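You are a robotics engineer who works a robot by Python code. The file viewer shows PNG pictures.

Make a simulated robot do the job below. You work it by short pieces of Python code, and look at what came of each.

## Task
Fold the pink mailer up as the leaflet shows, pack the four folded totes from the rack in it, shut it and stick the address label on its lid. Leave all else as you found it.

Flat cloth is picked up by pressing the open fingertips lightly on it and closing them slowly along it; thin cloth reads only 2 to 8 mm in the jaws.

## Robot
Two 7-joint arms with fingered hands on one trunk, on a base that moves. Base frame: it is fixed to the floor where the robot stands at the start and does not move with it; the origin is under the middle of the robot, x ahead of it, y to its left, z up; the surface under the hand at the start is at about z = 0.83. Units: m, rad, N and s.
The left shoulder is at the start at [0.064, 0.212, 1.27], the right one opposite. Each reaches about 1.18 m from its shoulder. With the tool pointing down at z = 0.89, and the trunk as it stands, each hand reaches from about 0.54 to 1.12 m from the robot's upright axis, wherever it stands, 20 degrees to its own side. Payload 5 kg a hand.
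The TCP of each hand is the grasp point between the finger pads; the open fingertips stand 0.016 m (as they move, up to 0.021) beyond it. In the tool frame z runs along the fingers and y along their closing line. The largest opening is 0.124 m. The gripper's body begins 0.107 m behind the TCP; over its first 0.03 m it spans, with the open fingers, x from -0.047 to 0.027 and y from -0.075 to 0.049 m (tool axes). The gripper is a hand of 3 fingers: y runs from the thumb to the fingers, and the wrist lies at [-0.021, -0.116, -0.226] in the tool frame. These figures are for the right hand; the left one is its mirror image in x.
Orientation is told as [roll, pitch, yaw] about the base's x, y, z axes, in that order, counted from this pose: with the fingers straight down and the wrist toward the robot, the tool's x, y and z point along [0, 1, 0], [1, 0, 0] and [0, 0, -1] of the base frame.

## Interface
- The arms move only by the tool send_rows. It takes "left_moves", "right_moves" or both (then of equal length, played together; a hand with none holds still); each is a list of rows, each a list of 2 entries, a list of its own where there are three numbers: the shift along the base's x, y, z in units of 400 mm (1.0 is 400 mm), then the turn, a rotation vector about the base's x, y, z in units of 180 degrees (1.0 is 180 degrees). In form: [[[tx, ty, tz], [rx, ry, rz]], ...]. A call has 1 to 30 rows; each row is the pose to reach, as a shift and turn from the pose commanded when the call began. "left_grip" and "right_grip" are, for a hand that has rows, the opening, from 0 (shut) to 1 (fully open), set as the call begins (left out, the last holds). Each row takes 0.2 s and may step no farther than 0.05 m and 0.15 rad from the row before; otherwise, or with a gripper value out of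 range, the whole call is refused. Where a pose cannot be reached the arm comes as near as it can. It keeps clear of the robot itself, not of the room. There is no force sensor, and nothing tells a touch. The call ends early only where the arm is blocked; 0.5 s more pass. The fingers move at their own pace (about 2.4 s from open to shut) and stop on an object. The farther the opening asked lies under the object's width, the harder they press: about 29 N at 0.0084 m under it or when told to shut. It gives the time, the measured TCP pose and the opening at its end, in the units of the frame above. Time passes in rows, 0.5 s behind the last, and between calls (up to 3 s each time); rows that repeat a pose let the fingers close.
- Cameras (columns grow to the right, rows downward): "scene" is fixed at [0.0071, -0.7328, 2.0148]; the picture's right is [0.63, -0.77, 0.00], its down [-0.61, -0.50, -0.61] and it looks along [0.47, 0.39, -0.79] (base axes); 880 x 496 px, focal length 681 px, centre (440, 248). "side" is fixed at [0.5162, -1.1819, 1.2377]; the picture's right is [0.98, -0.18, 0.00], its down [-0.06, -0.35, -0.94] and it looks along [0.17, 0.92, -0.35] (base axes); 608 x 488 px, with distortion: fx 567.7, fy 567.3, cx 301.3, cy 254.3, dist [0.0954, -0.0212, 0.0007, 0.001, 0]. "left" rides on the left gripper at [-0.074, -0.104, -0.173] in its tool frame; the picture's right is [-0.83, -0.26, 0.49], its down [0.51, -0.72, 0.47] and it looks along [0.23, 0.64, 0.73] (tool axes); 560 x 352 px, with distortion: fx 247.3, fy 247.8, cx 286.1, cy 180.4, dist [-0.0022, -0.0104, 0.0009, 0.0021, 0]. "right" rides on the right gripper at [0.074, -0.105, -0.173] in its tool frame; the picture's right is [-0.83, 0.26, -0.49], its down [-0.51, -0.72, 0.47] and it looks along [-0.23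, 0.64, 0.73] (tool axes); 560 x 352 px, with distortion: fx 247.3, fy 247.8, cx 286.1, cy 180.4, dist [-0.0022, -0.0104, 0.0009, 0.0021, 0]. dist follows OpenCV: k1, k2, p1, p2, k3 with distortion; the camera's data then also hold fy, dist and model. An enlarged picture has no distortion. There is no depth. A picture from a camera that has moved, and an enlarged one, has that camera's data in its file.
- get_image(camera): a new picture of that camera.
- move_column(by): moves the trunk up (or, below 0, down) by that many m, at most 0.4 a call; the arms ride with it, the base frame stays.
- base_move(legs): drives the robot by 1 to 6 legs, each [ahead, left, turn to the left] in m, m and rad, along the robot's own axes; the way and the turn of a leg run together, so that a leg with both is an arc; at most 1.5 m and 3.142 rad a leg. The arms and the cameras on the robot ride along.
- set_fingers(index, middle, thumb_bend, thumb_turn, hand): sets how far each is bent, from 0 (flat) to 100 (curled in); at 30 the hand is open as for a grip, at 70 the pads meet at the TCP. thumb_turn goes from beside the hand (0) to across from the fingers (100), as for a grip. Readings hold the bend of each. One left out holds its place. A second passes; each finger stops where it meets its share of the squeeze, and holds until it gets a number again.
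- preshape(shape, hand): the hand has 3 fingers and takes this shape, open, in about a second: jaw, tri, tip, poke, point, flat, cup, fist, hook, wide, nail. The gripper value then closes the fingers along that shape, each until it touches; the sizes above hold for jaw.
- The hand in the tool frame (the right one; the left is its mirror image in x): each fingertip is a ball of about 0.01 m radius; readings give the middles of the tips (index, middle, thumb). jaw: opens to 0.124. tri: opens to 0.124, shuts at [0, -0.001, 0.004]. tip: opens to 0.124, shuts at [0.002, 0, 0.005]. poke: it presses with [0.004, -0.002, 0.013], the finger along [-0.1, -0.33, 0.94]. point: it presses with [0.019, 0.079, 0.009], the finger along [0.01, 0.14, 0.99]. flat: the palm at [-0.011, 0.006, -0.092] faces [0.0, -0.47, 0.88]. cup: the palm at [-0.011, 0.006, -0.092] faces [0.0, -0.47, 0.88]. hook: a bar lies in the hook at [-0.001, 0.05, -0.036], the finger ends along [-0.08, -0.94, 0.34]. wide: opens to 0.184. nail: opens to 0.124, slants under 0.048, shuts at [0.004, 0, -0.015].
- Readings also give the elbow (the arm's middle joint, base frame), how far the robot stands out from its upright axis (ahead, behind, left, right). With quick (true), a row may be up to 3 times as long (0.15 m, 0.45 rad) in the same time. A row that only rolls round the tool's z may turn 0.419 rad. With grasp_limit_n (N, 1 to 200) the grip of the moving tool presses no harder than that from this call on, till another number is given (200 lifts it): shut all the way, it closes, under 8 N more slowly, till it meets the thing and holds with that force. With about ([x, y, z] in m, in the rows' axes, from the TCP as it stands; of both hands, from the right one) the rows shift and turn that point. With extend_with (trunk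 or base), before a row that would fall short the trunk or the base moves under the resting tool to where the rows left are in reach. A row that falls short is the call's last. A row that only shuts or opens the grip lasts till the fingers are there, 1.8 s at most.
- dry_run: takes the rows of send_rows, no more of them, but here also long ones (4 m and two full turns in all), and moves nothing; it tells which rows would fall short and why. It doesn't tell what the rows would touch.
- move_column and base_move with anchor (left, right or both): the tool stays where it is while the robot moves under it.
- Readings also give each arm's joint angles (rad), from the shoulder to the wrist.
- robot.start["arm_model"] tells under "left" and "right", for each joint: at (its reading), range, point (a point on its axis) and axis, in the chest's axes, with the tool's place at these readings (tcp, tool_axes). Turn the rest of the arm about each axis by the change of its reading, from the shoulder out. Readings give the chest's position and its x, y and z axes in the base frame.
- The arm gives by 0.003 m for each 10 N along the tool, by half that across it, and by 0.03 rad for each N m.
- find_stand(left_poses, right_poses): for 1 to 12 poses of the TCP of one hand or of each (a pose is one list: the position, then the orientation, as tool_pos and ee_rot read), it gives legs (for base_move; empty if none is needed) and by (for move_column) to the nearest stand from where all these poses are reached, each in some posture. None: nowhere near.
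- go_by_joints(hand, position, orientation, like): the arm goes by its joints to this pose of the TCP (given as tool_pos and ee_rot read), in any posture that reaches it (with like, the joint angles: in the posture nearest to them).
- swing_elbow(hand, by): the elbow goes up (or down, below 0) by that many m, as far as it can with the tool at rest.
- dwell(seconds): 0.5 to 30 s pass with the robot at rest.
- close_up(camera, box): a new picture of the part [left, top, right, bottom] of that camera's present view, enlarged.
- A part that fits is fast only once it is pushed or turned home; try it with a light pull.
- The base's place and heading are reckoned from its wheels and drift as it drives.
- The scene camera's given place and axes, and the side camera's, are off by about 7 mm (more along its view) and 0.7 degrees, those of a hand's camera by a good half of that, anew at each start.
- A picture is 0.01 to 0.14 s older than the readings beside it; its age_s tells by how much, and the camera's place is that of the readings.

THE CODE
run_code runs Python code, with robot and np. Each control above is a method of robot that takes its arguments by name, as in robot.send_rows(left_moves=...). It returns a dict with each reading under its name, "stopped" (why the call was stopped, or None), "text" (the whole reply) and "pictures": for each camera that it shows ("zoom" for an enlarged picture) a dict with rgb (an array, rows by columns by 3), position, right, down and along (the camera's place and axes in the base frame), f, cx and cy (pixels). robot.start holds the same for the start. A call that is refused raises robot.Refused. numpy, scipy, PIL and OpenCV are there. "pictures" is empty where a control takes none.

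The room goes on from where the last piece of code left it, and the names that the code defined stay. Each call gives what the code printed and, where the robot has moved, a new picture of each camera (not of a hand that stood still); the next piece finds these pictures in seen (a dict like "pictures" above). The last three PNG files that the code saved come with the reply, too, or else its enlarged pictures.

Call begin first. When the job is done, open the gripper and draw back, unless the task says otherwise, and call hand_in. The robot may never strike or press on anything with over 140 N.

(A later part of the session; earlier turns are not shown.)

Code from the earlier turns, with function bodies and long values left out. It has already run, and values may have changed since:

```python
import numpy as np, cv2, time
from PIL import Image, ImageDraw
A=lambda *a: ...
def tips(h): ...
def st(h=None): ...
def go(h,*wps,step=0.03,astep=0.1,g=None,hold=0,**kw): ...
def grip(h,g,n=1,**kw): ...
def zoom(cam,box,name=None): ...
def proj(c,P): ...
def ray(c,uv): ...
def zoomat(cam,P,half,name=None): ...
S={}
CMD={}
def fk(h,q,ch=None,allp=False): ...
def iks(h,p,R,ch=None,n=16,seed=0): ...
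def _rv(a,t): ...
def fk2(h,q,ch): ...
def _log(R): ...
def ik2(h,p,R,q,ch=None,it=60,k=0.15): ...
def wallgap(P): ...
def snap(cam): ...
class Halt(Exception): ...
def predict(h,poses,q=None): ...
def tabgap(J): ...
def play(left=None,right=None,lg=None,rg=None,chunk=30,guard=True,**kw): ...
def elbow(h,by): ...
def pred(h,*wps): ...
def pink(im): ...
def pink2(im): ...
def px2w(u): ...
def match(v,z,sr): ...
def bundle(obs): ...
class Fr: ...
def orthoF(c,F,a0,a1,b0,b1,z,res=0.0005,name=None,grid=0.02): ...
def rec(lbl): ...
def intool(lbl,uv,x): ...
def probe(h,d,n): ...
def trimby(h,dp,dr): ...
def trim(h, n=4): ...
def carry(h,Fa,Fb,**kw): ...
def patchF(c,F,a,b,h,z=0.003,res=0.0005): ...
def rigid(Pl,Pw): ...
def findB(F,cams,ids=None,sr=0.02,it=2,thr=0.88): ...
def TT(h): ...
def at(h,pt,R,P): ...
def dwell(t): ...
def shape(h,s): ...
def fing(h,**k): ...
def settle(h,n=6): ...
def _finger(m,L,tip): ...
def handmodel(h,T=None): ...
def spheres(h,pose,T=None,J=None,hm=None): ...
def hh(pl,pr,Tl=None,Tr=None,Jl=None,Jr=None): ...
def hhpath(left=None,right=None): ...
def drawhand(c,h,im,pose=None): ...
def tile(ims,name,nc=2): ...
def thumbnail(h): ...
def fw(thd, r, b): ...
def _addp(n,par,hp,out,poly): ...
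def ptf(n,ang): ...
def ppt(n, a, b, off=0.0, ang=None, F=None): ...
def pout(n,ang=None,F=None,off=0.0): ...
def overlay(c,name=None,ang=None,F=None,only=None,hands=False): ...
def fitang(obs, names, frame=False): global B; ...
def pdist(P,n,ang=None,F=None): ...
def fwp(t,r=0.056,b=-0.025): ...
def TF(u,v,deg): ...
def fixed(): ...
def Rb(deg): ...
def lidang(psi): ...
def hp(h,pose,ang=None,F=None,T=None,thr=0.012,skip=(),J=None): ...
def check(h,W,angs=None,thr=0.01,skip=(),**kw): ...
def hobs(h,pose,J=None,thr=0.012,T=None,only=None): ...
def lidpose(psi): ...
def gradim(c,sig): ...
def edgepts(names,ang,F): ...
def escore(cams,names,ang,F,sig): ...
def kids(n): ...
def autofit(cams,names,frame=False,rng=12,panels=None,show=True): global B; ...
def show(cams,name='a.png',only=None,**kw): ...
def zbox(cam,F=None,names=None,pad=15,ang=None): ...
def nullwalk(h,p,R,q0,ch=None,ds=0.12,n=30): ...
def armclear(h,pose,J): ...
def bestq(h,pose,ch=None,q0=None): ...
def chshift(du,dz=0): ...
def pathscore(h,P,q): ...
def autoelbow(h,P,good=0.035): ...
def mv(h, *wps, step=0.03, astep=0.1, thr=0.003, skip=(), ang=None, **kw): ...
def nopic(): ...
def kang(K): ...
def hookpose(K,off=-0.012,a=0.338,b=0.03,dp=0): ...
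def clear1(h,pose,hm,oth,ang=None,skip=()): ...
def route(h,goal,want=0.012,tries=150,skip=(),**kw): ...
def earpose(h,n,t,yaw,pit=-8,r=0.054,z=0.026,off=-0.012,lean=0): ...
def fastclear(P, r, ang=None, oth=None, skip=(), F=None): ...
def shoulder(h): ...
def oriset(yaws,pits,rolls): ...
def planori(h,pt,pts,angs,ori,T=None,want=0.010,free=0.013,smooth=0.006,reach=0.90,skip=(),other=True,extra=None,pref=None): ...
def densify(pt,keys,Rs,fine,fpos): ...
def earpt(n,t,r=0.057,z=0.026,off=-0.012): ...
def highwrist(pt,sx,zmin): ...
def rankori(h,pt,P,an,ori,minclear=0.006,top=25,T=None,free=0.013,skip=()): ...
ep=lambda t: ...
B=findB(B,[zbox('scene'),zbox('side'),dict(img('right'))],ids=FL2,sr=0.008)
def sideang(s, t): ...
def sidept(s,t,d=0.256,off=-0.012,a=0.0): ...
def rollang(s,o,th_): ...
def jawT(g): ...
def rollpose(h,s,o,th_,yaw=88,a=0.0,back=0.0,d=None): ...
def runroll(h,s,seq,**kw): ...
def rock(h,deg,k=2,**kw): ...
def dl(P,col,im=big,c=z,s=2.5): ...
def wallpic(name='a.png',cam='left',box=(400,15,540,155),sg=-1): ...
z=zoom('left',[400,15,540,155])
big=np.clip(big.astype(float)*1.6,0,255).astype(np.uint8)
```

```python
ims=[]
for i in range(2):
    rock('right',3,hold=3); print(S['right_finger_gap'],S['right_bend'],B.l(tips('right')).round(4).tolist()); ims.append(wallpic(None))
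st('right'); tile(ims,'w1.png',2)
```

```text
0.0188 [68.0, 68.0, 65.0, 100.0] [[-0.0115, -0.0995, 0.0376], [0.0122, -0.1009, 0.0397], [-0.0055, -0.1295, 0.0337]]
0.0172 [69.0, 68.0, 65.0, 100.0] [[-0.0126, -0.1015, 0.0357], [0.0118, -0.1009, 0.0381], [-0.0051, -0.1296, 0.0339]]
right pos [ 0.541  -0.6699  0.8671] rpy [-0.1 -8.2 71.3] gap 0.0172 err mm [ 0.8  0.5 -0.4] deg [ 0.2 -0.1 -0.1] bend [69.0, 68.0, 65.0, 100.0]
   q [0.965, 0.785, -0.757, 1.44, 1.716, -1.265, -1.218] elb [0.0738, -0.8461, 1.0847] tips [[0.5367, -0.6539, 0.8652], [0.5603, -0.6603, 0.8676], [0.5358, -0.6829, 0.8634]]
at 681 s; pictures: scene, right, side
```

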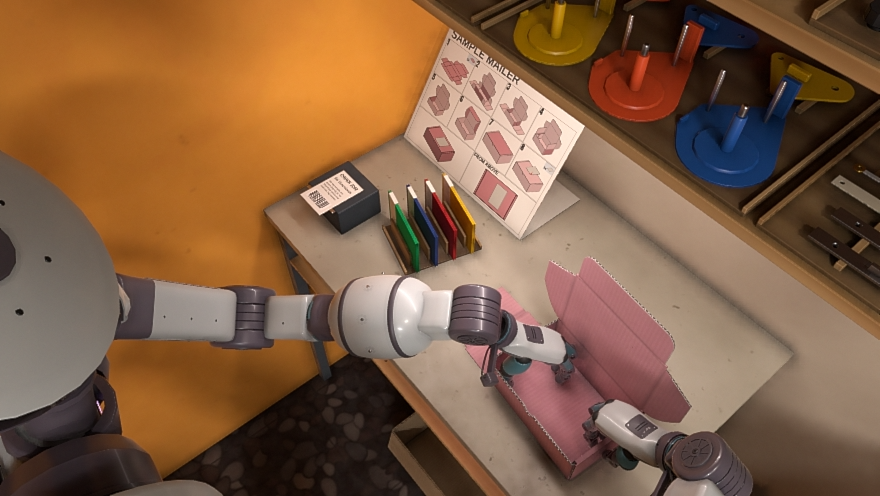

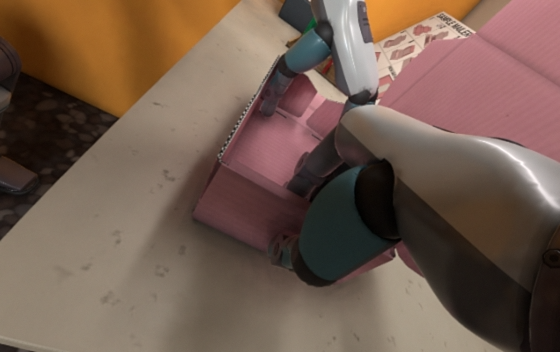

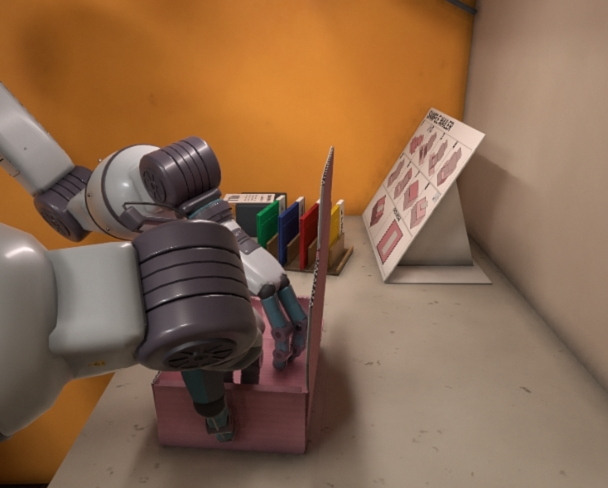

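View /workdir/runs/start0/w1.png

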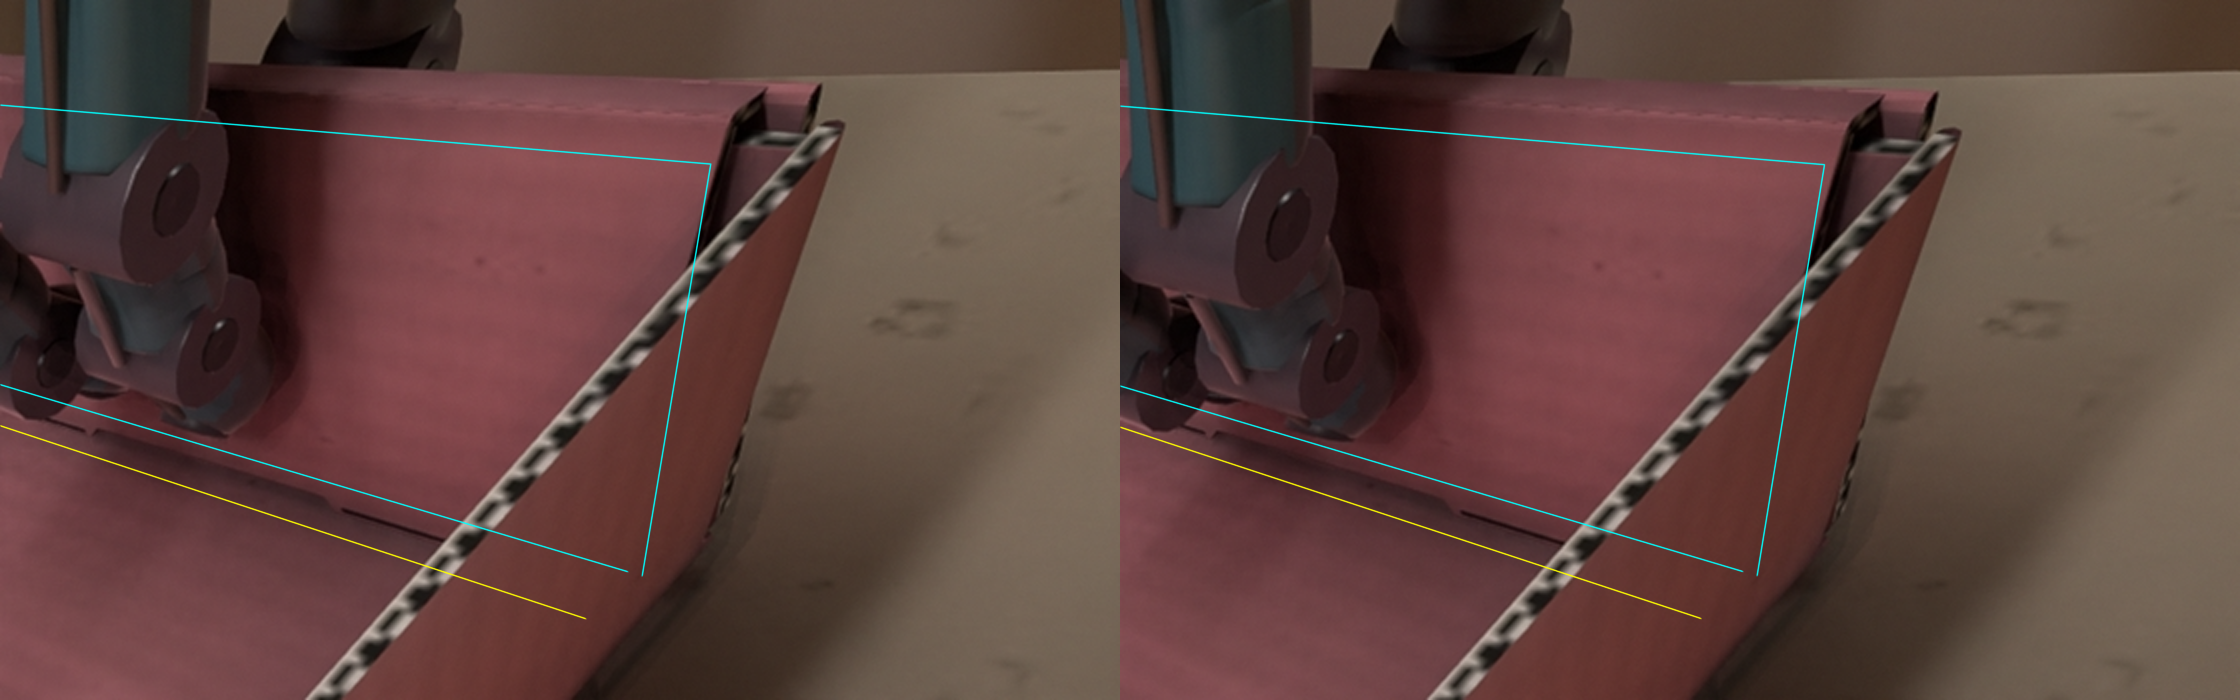

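```python
def bright(z,s=2,g=1.7): return np.clip(cv2.resize(np.ascontiguousarray(z['rgb']),None,fx=s,fy=s,interpolation=cv2.INTER_CUBIC).astype(float)*g,0,255).astype(np.uint8)
za=zoom('left',[405,55,485,105]); zb=zoom('left',[470,15,550,65]); zc=zoomat('scene',B.w(-0.05,-0.11,0.05),60); zd=zoomat('side',B.w(0,-0.11,0.04),100)
tile([bright(za),bright(zb),bright(zc,1.3,1.3),bright(zd,1.4,1.5)],'w2.png',2)
```

```text
at 681 s; pictures: none, as the robot has not moved
```

View /workdir/runs/start0/w2.png

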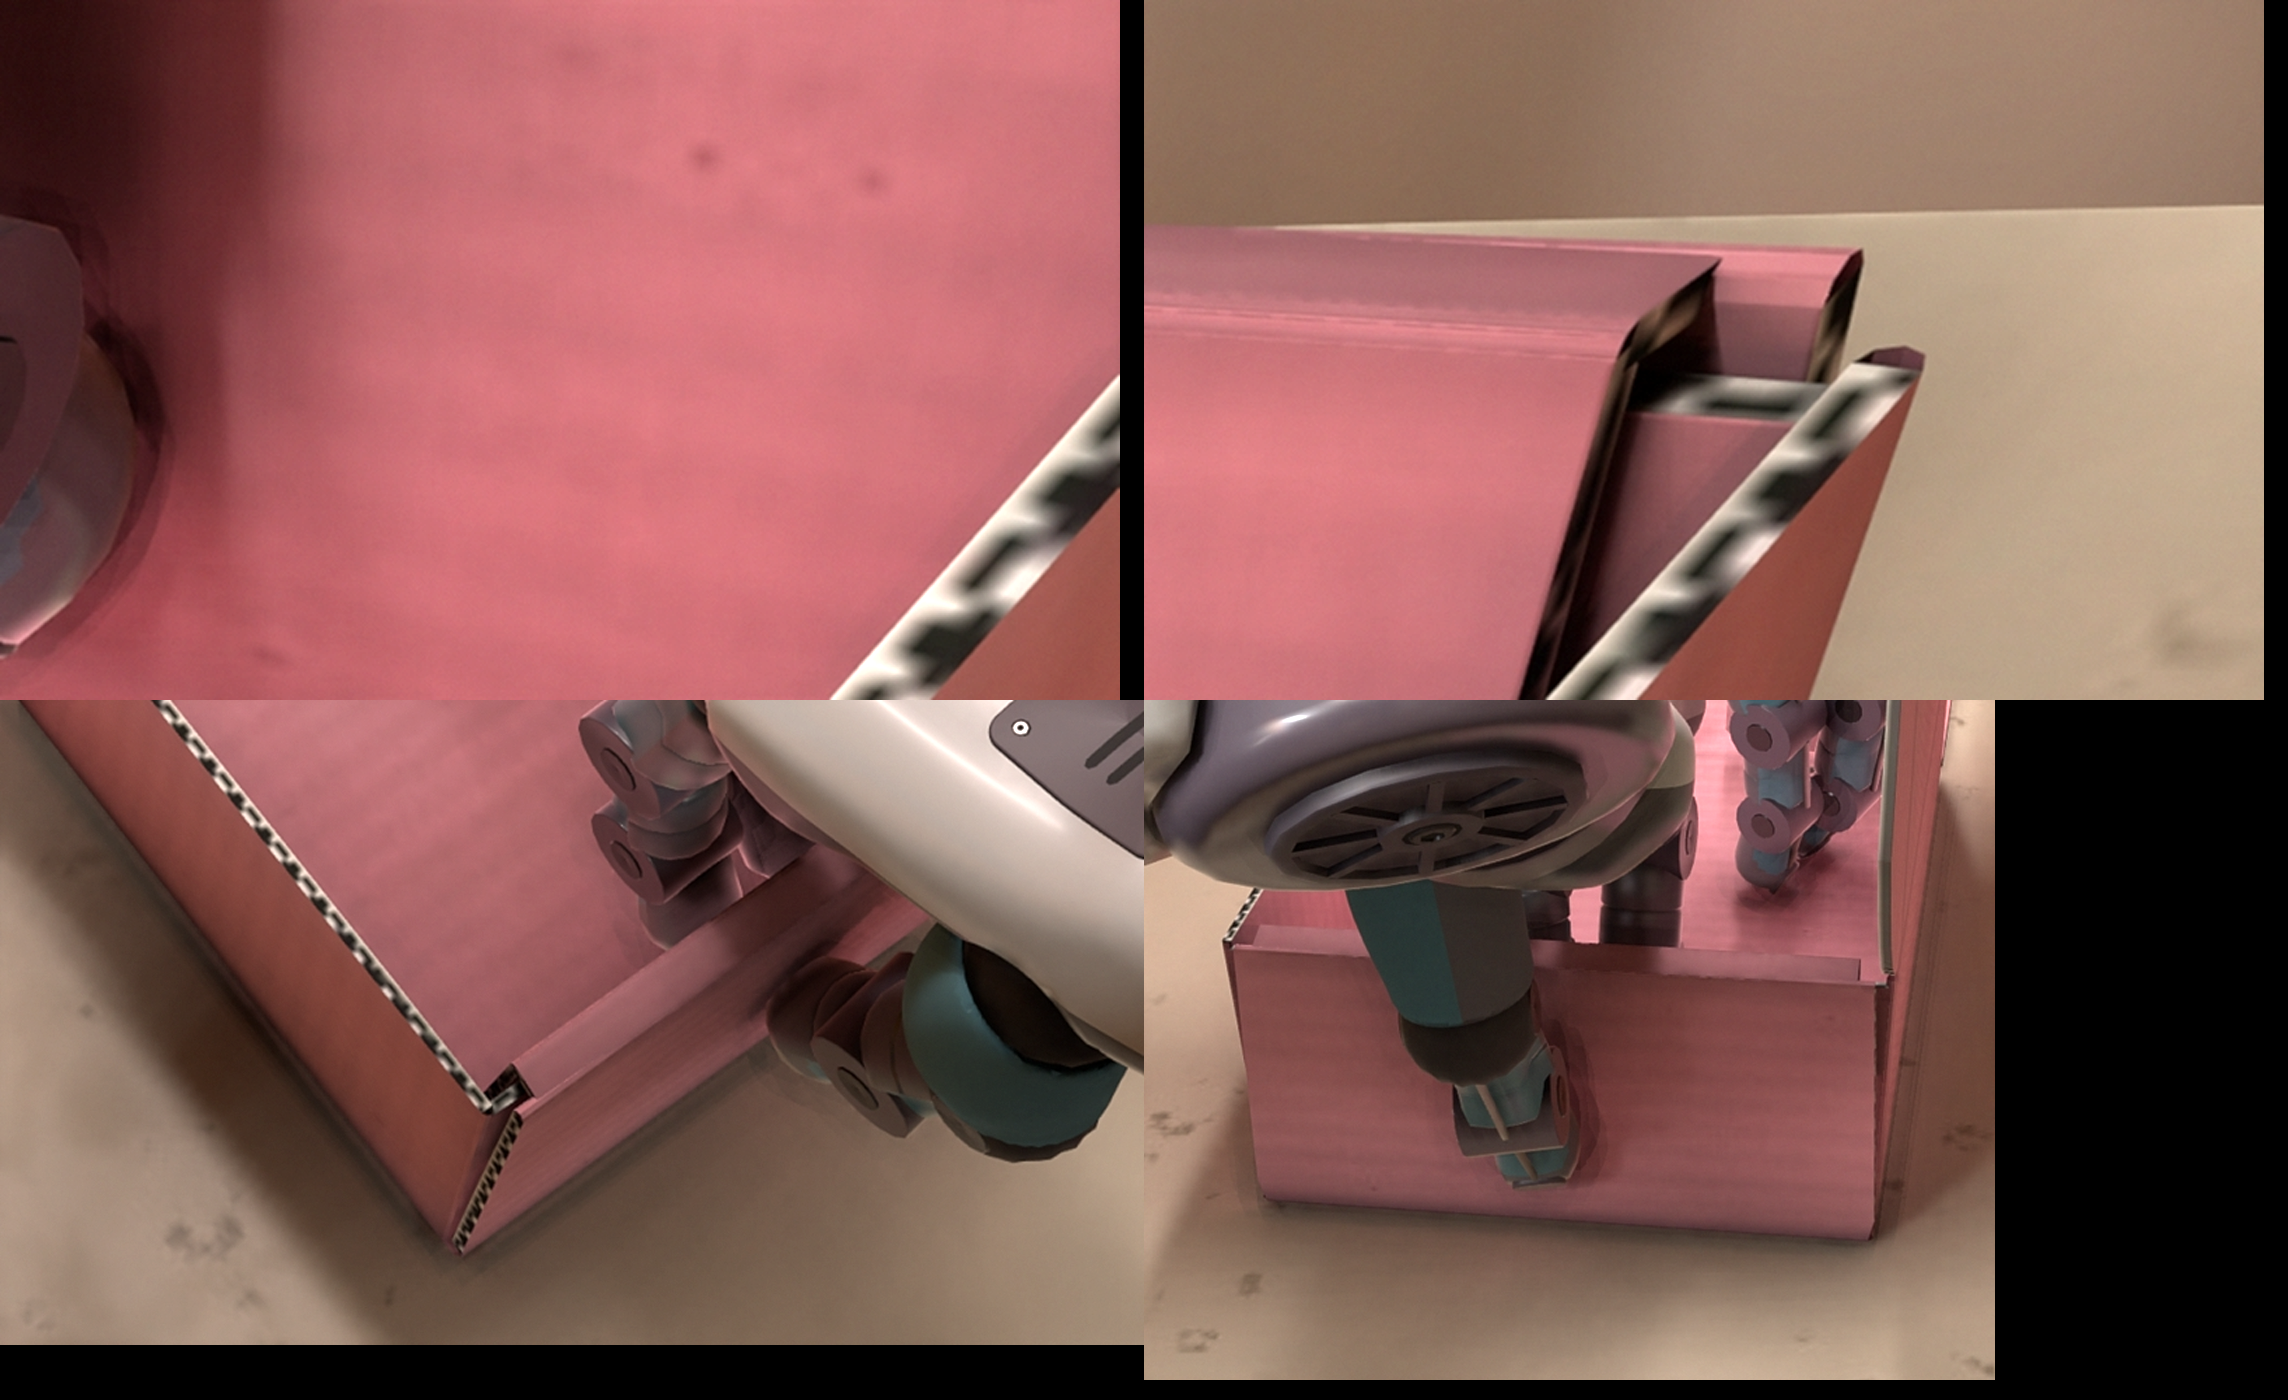

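```python
za=zoom('left',[370,85,460,141]); Image.fromarray(bright(za,2.5,2.0)).save('w3.png'); nopic
```

```text
at 681 s; pictures: w3.png
```

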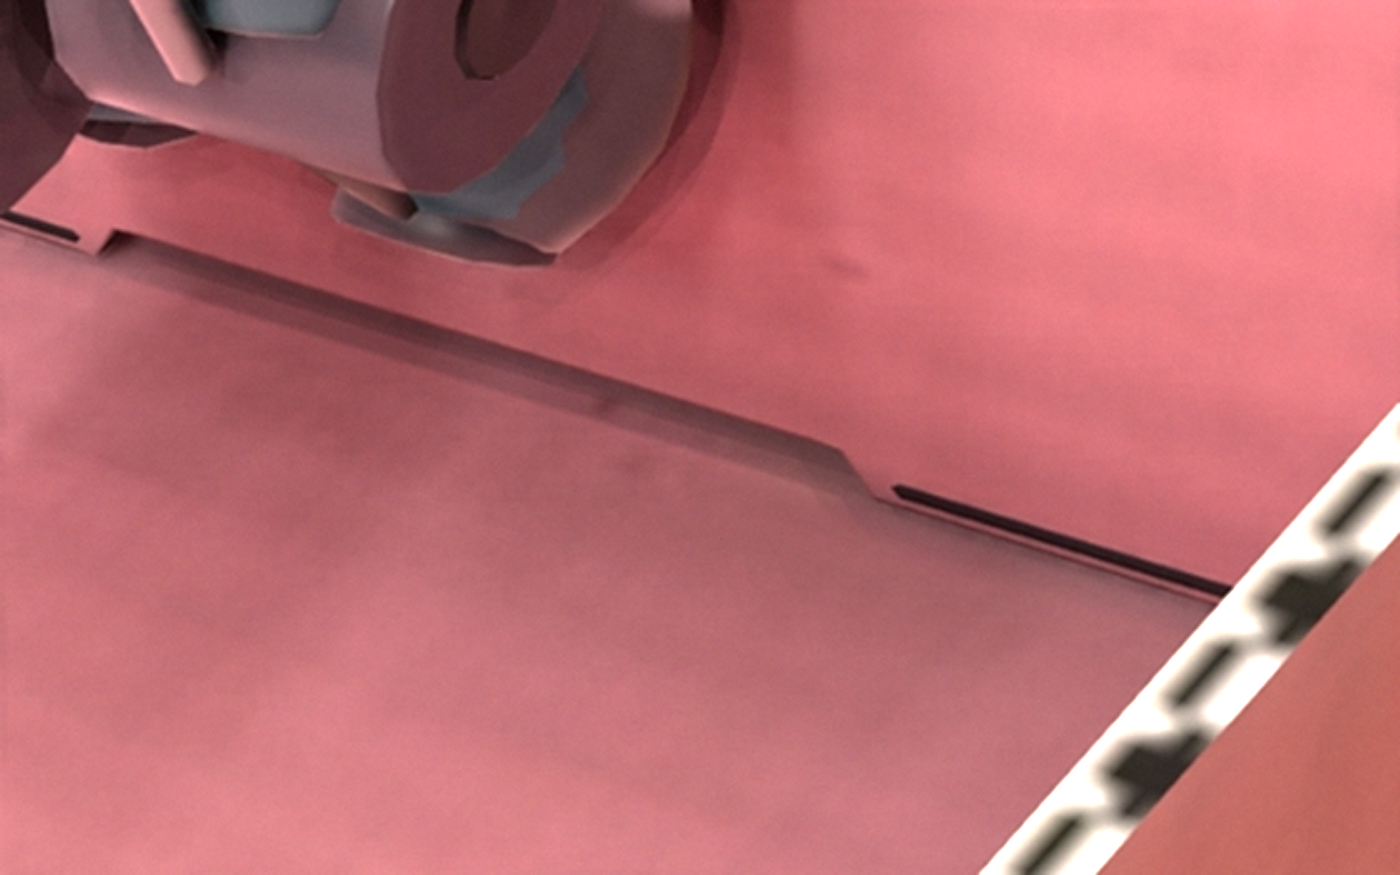

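View /workdir/runs/start0/w3.png

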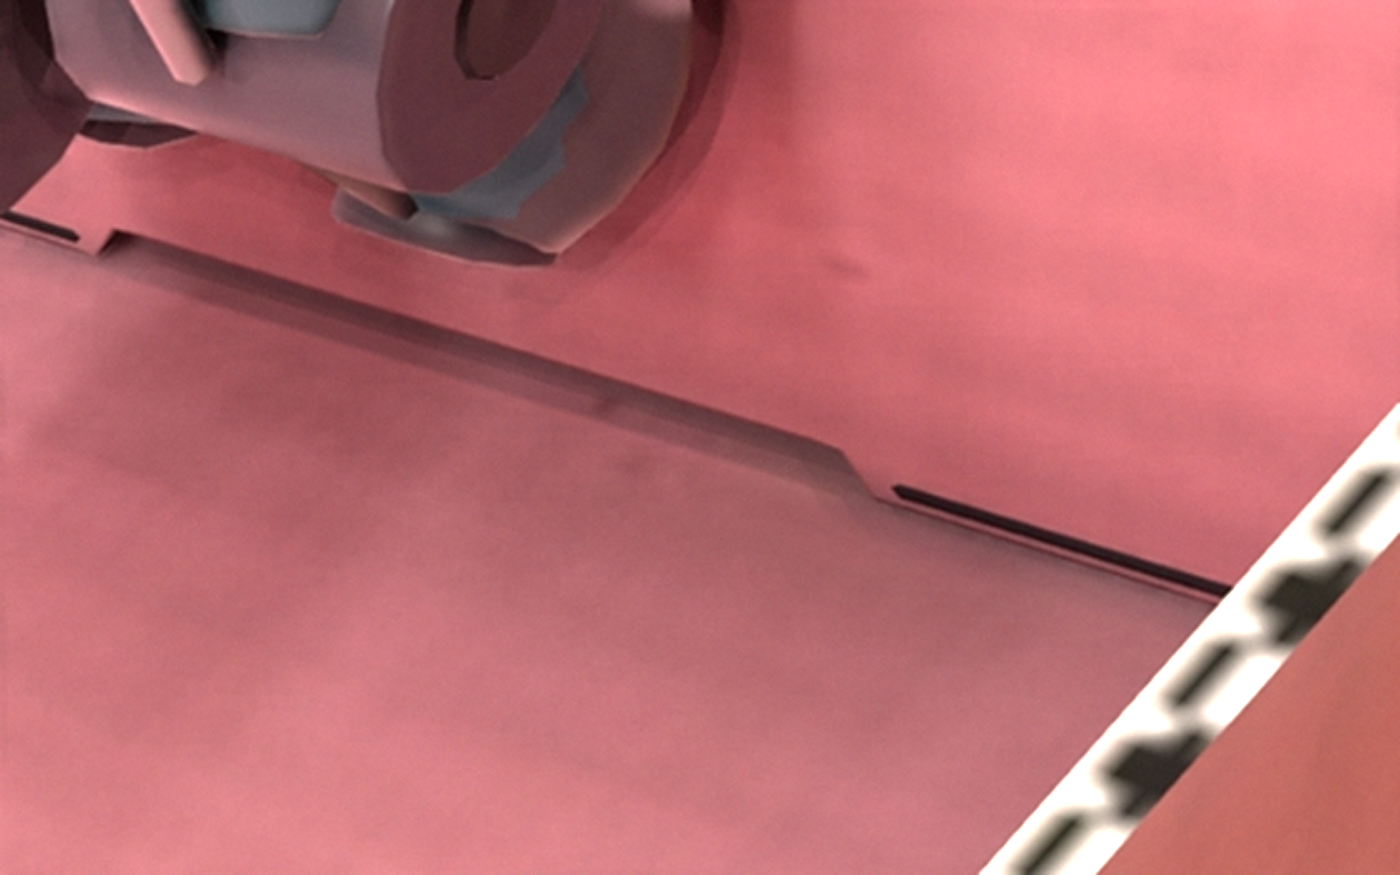

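```python
ims=[]
grip('right',0.0,5,grasp_limit_n=29); print(S['right_finger_gap'],S['right_bend'],B.l(tips('right')).round(4).tolist()); ims.append(wallpic(None))
rock('right',-3,hold=3); print(S['right_finger_gap'],S['right_bend'],B.l(tips('right')).round(4).tolist()); ims.append(wallpic(None))
st('right'); tile(ims,'w4.png',2)
```

```text
0.0102 [70.0, 70.0, 67.0, 100.0] [[-0.014, -0.1061, 0.0363], [0.0123, -0.106, 0.0368], [-0.0047, -0.1303, 0.0341]]
0.0101 [70.0, 70.0, 67.0, 100.0] [[-0.0151, -0.1048, 0.0365], [0.0097, -0.1038, 0.0377], [-0.0059, -0.1277, 0.0347]]
right pos [ 0.5402 -0.6702  0.8679] rpy [  0.  -10.7  71.1] gap 0.0101 err mm [ 0.1  0.5 -0.3] deg [-0.3  0.1 -0.3] bend [70.0, 70.0, 67.0, 100.0]
   q [0.946, 0.785, -0.735, 1.426, 1.756, -1.262, -1.25] elb [0.0699, -0.8454, 1.0794] tips [[0.5333, -0.6563, 0.866], [0.5575, -0.6624, 0.8672], [0.5356, -0.6809, 0.8642]]
at 684 s; pictures: scene, right, side
```

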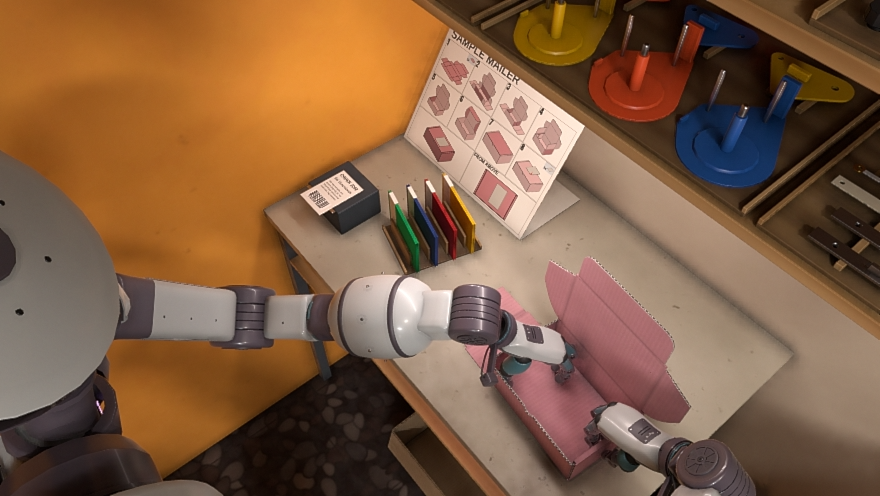

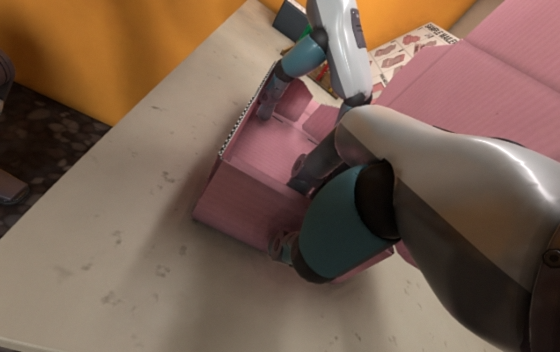

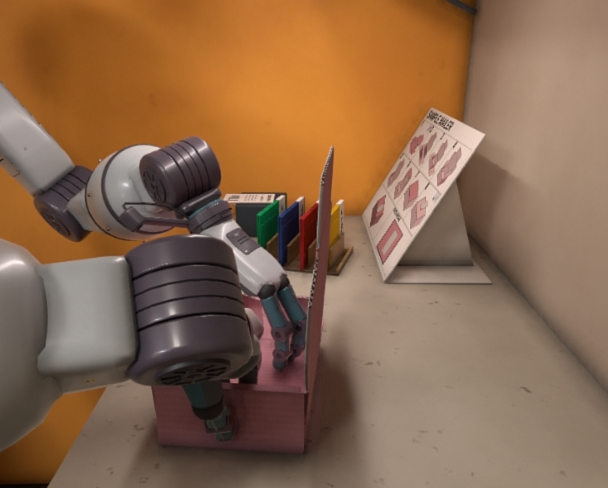

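```python
ims=[wallpic(None)]
rock('right',6,hold=3); print(S['right_finger_gap'],S['right_bend'],B.l(tips('right')).round(4).tolist()); ims.append(wallpic(None))
st('right'); tile(ims,'w5.png',2)
```

```text
0.0104 [71.0, 70.0, 67.0, 100.0] [[-0.0114, -0.1052, 0.0344], [0.0102, -0.1037, 0.0357], [-0.0051, -0.1286, 0.0322]]
right pos [ 0.5409 -0.6698  0.866 ] rpy [ 0.1 -4.9 71.4] gap 0.0104 err mm [ 0.7  0.6 -0.9] deg [-0.   0.1  0. ] bend [71.0, 70.0, 67.0, 100.0]
   q [0.984, 0.784, -0.78, 1.452, 1.669, -1.278, -1.18] elb [0.0765, -0.8454, 1.0896] tips [[0.5368, -0.6578, 0.8639], [0.5579, -0.6624, 0.8652], [0.5362, -0.682, 0.8617]]
at 685 s; pictures: scene, right, side
```

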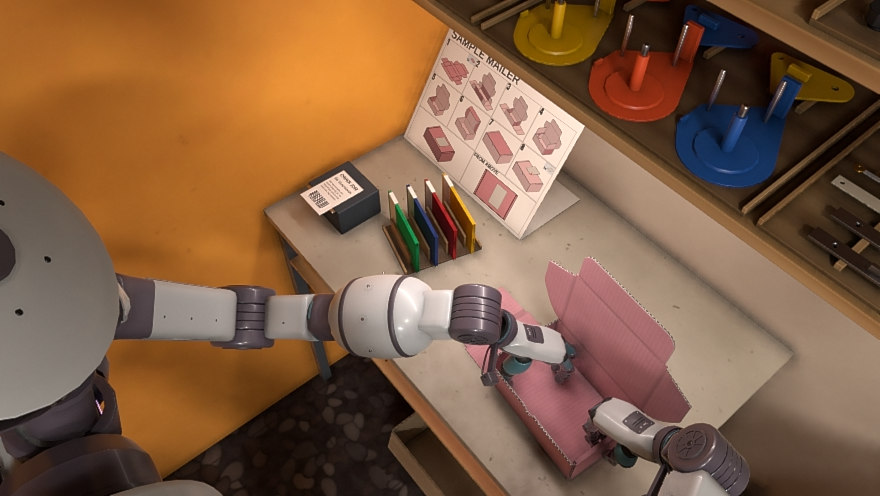

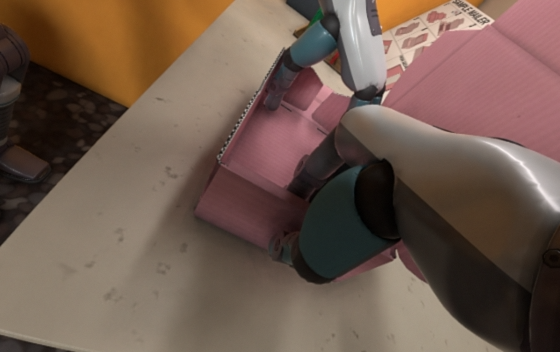

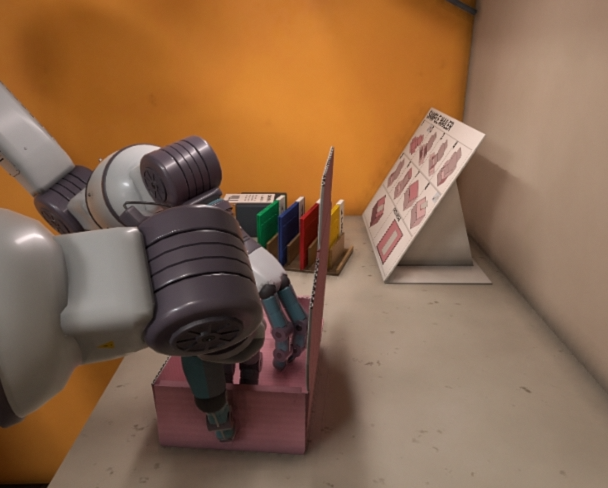

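View /workdir/runs/start0/w5.png

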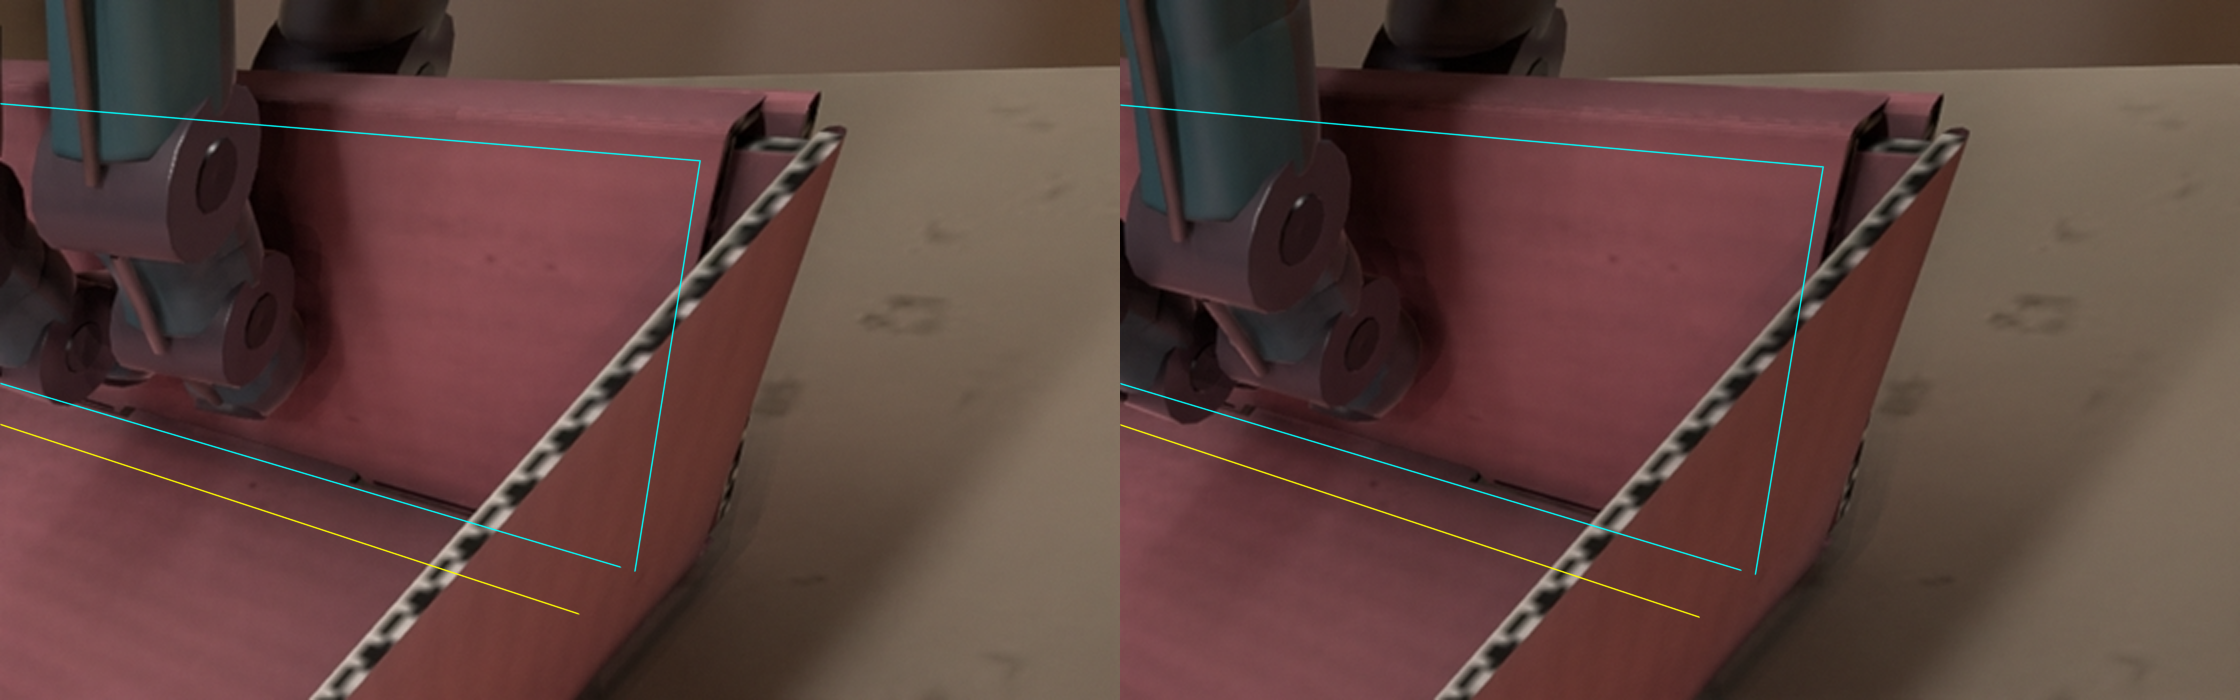

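```python
ims=[bright(zoom('left',[380,80,470,136]),2,2.0)]
rock('right',5,hold=3); print(S['right_finger_gap'],S['right_bend'],B.l(tips('right')).round(4).tolist()); ims.append(bright(zoom('left',[380,80,470,136]),2,2.0))
st('right'); tile(ims,'w6.png',2)
```

```text
0.0104 [71.0, 70.0, 67.0, 100.0] [[-0.0107, -0.1048, 0.0348], [0.0109, -0.1049, 0.035], [-0.0052, -0.1289, 0.0344]]
right pos [ 0.5409 -0.6697  0.8671] rpy [ 0.3  0.  71.3] gap 0.0104 err mm [0.6 0.4 1.3] deg [ 0.1  0.3 -0.1] bend [71.0, 70.0, 67.0, 100.0]
   q [1.016, 0.782, -0.82, 1.478, 1.587, -1.293, -1.11] elb [0.0889, -0.847, 1.0959] tips [[0.5376, -0.6576, 0.8643], [0.5583, -0.6639, 0.8645], [0.536, -0.6822, 0.8639]]
at 687 s; pictures: scene, right, side
```

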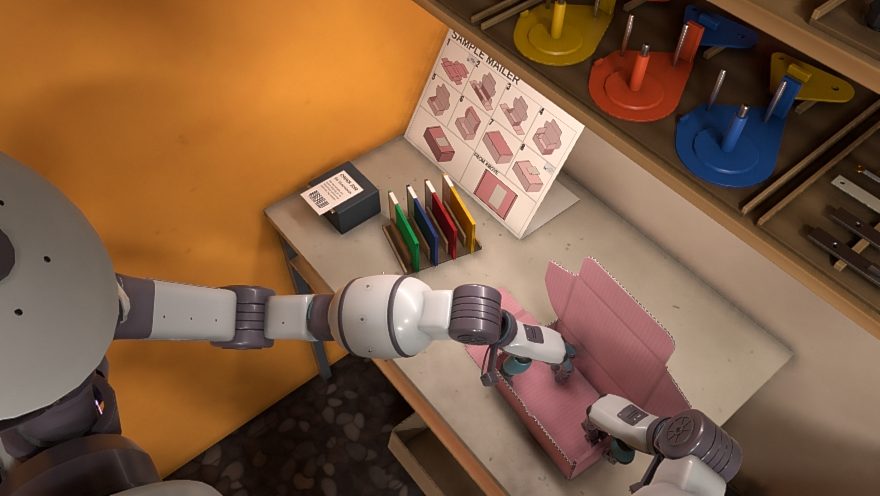

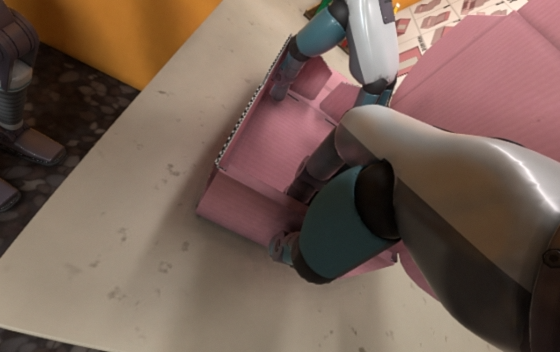

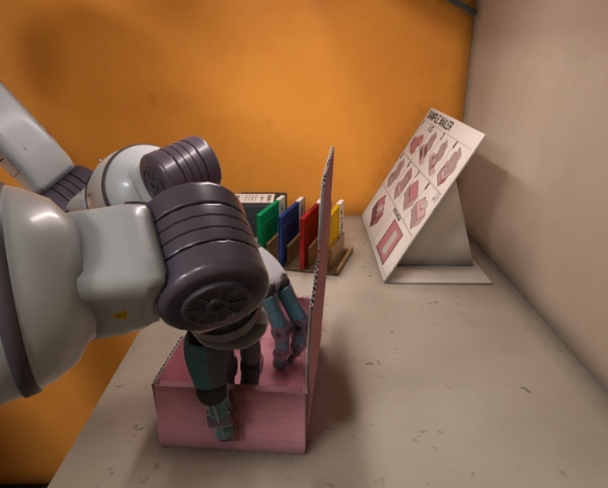

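View /workdir/runs/start0/w6.png

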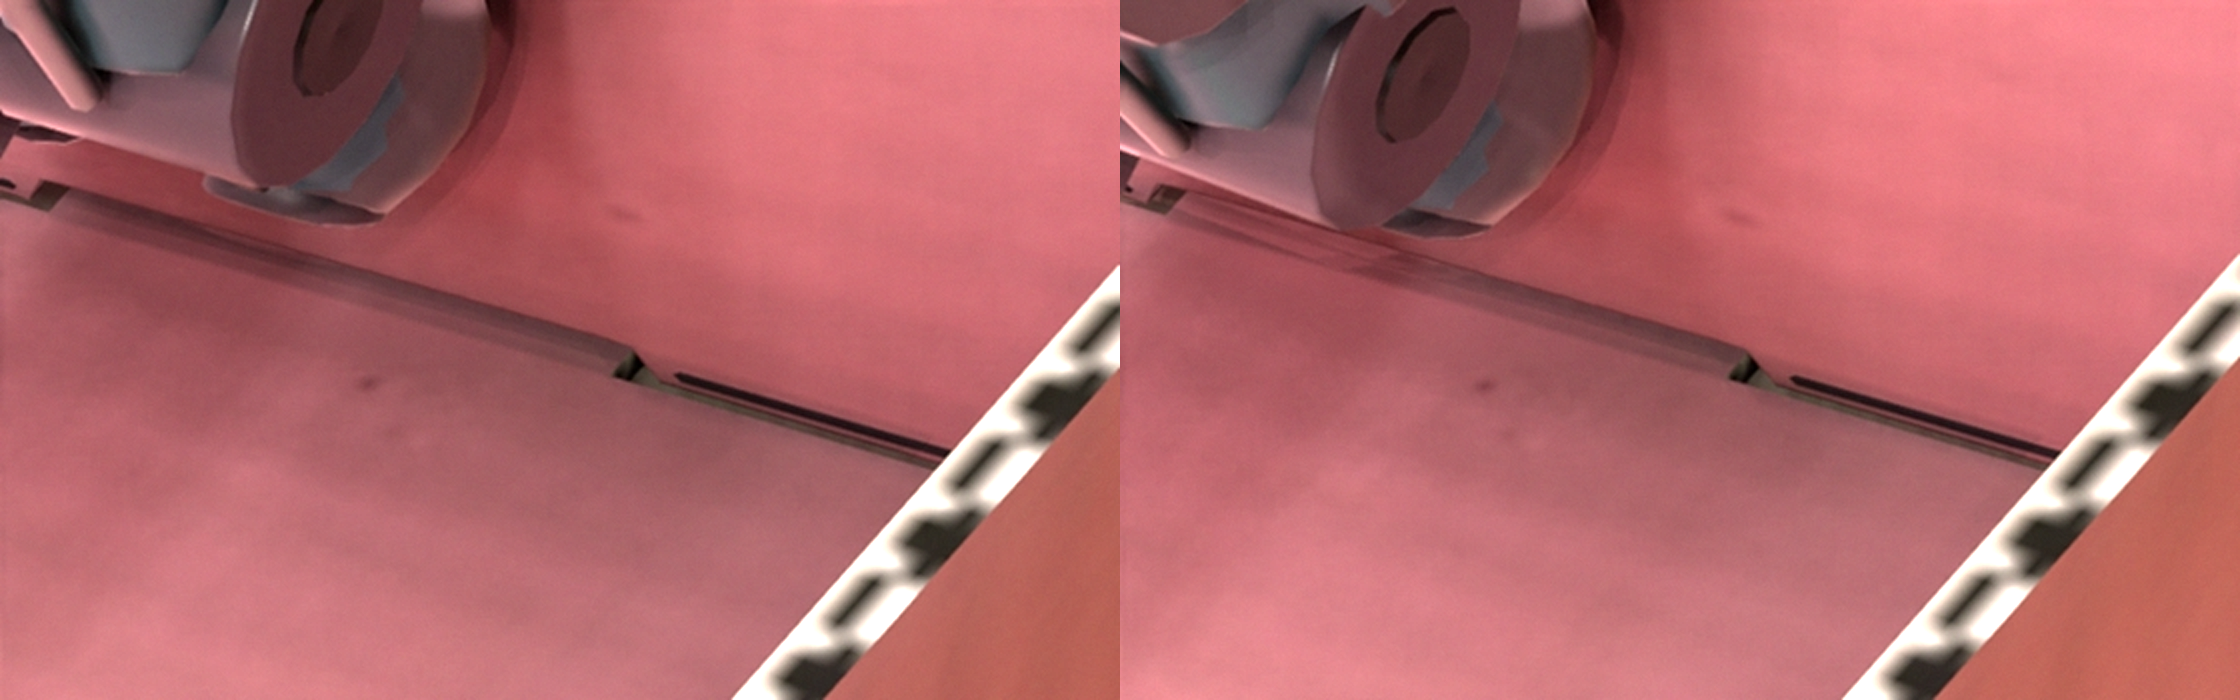

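```python
go('right',CMD['right'][0]+A(0,0,-0.0015),hold=2)
grip('right',0.35,5); print(S['right_finger_gap'],B.l(tips('right')).round(4).tolist())
ims=[bright(zoom('left',[380,80,470,136]),2,2.0),wallpic(None)]
st('right'); tile(ims,'w7.png',2)
```

```text
0.0432 [[-0.0109, -0.0855, 0.0292], [0.0126, -0.0844, 0.029], [-0.0051, -0.1477, 0.0298]]
right pos [ 0.5407 -0.6702  0.8635] rpy [ 0.1  0.1 71.1] gap 0.0432 err mm [ 0.4 -0.1 -0.8] deg [-0.   0.1 -0.3] bend [56.0, 56.0, 57.0, 100.0]
   q [1.012, 0.782, -0.82, 1.478, 1.585, -1.29, -1.11] elb [0.084, -0.8444, 1.0921] tips [[0.5429, -0.639, 0.8587], [0.5658, -0.6447, 0.8585], [0.5307, -0.7003, 0.8593]]
at 691 s; pictures: scene, right, side
```

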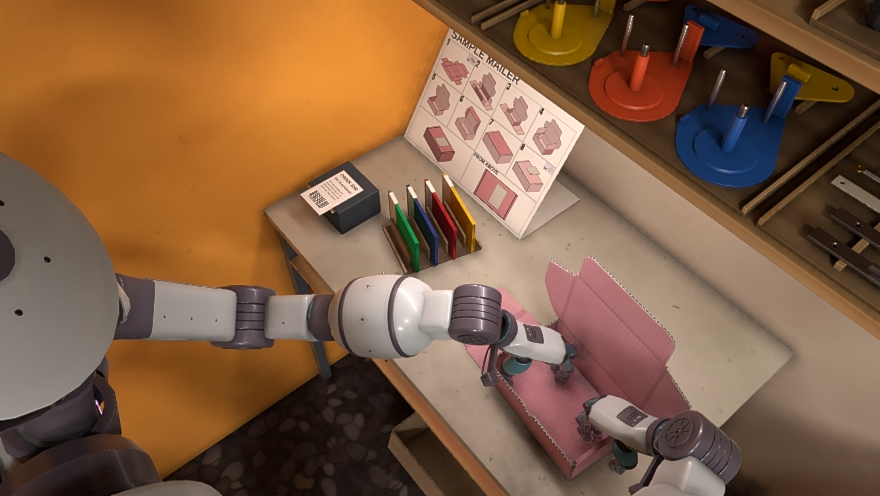

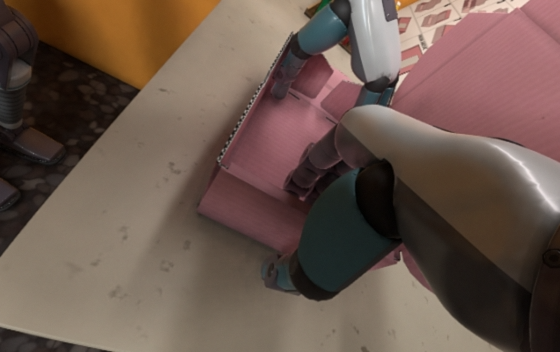

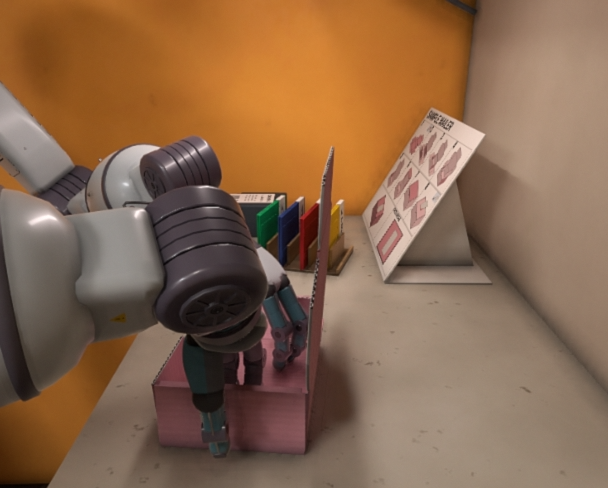

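View /workdir/runs/start0/w7.png

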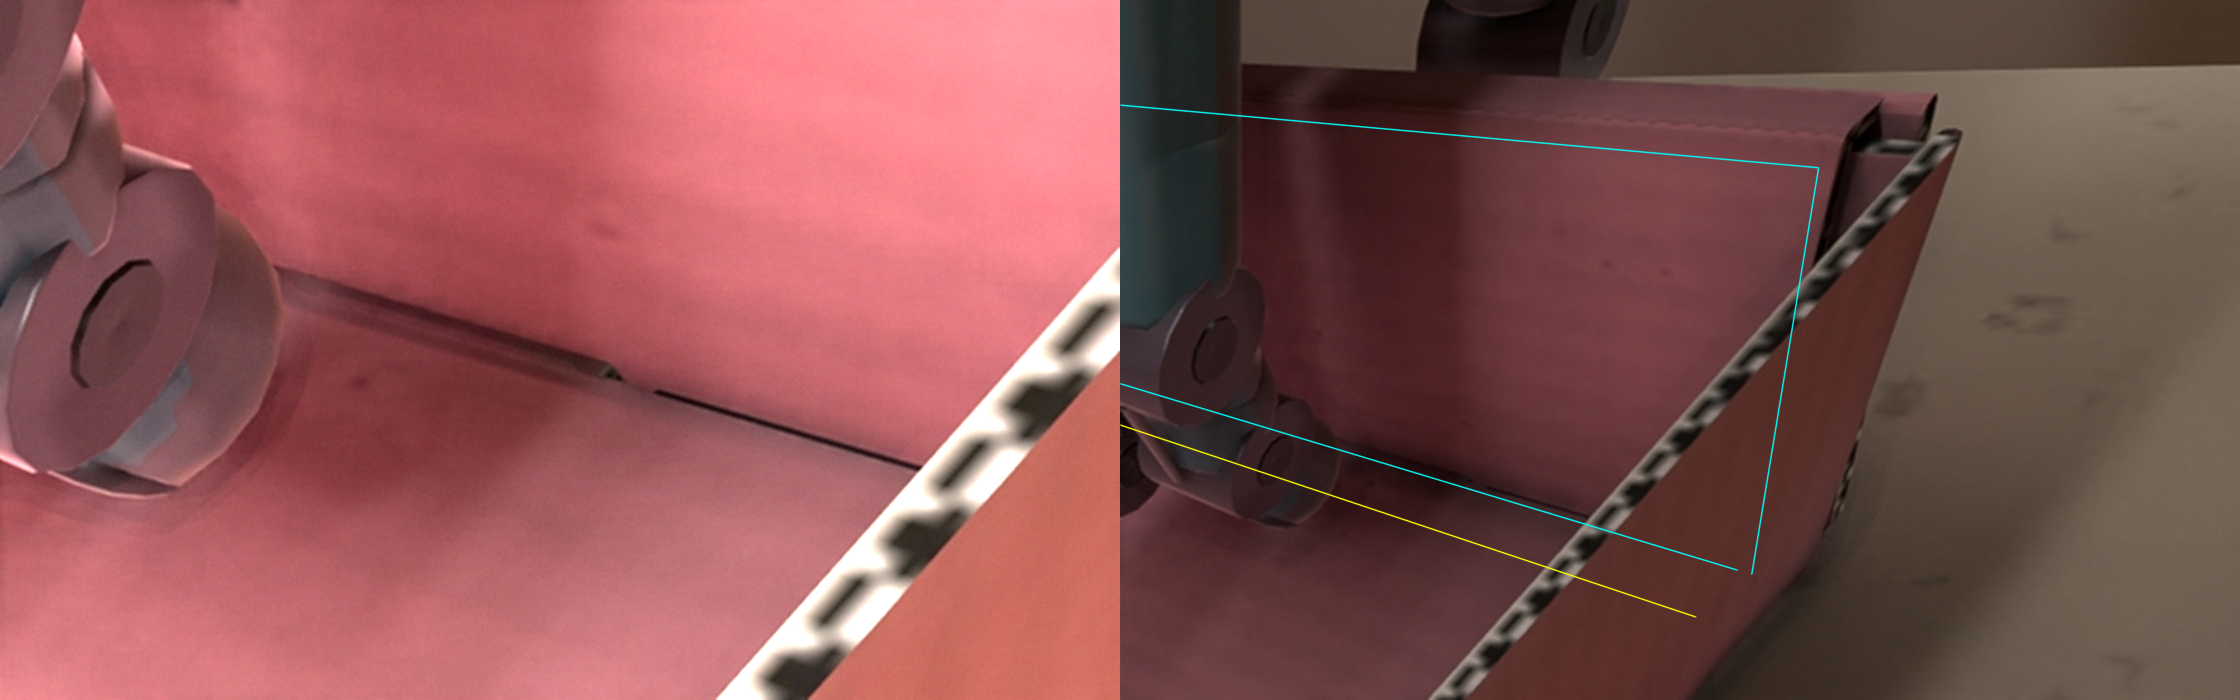

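```python
import linecache
ks=[k for k in linecache.cache if 'site-packages' not in k and not k.startswith('/usr')]
print(len(ks),ks[-5:])
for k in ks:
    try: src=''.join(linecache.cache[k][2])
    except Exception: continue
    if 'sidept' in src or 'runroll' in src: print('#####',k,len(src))
```

```text
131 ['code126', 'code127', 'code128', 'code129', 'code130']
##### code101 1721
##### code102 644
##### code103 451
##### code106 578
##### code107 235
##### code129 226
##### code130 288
at 691 s; pictures: none, as the robot has not moved
```

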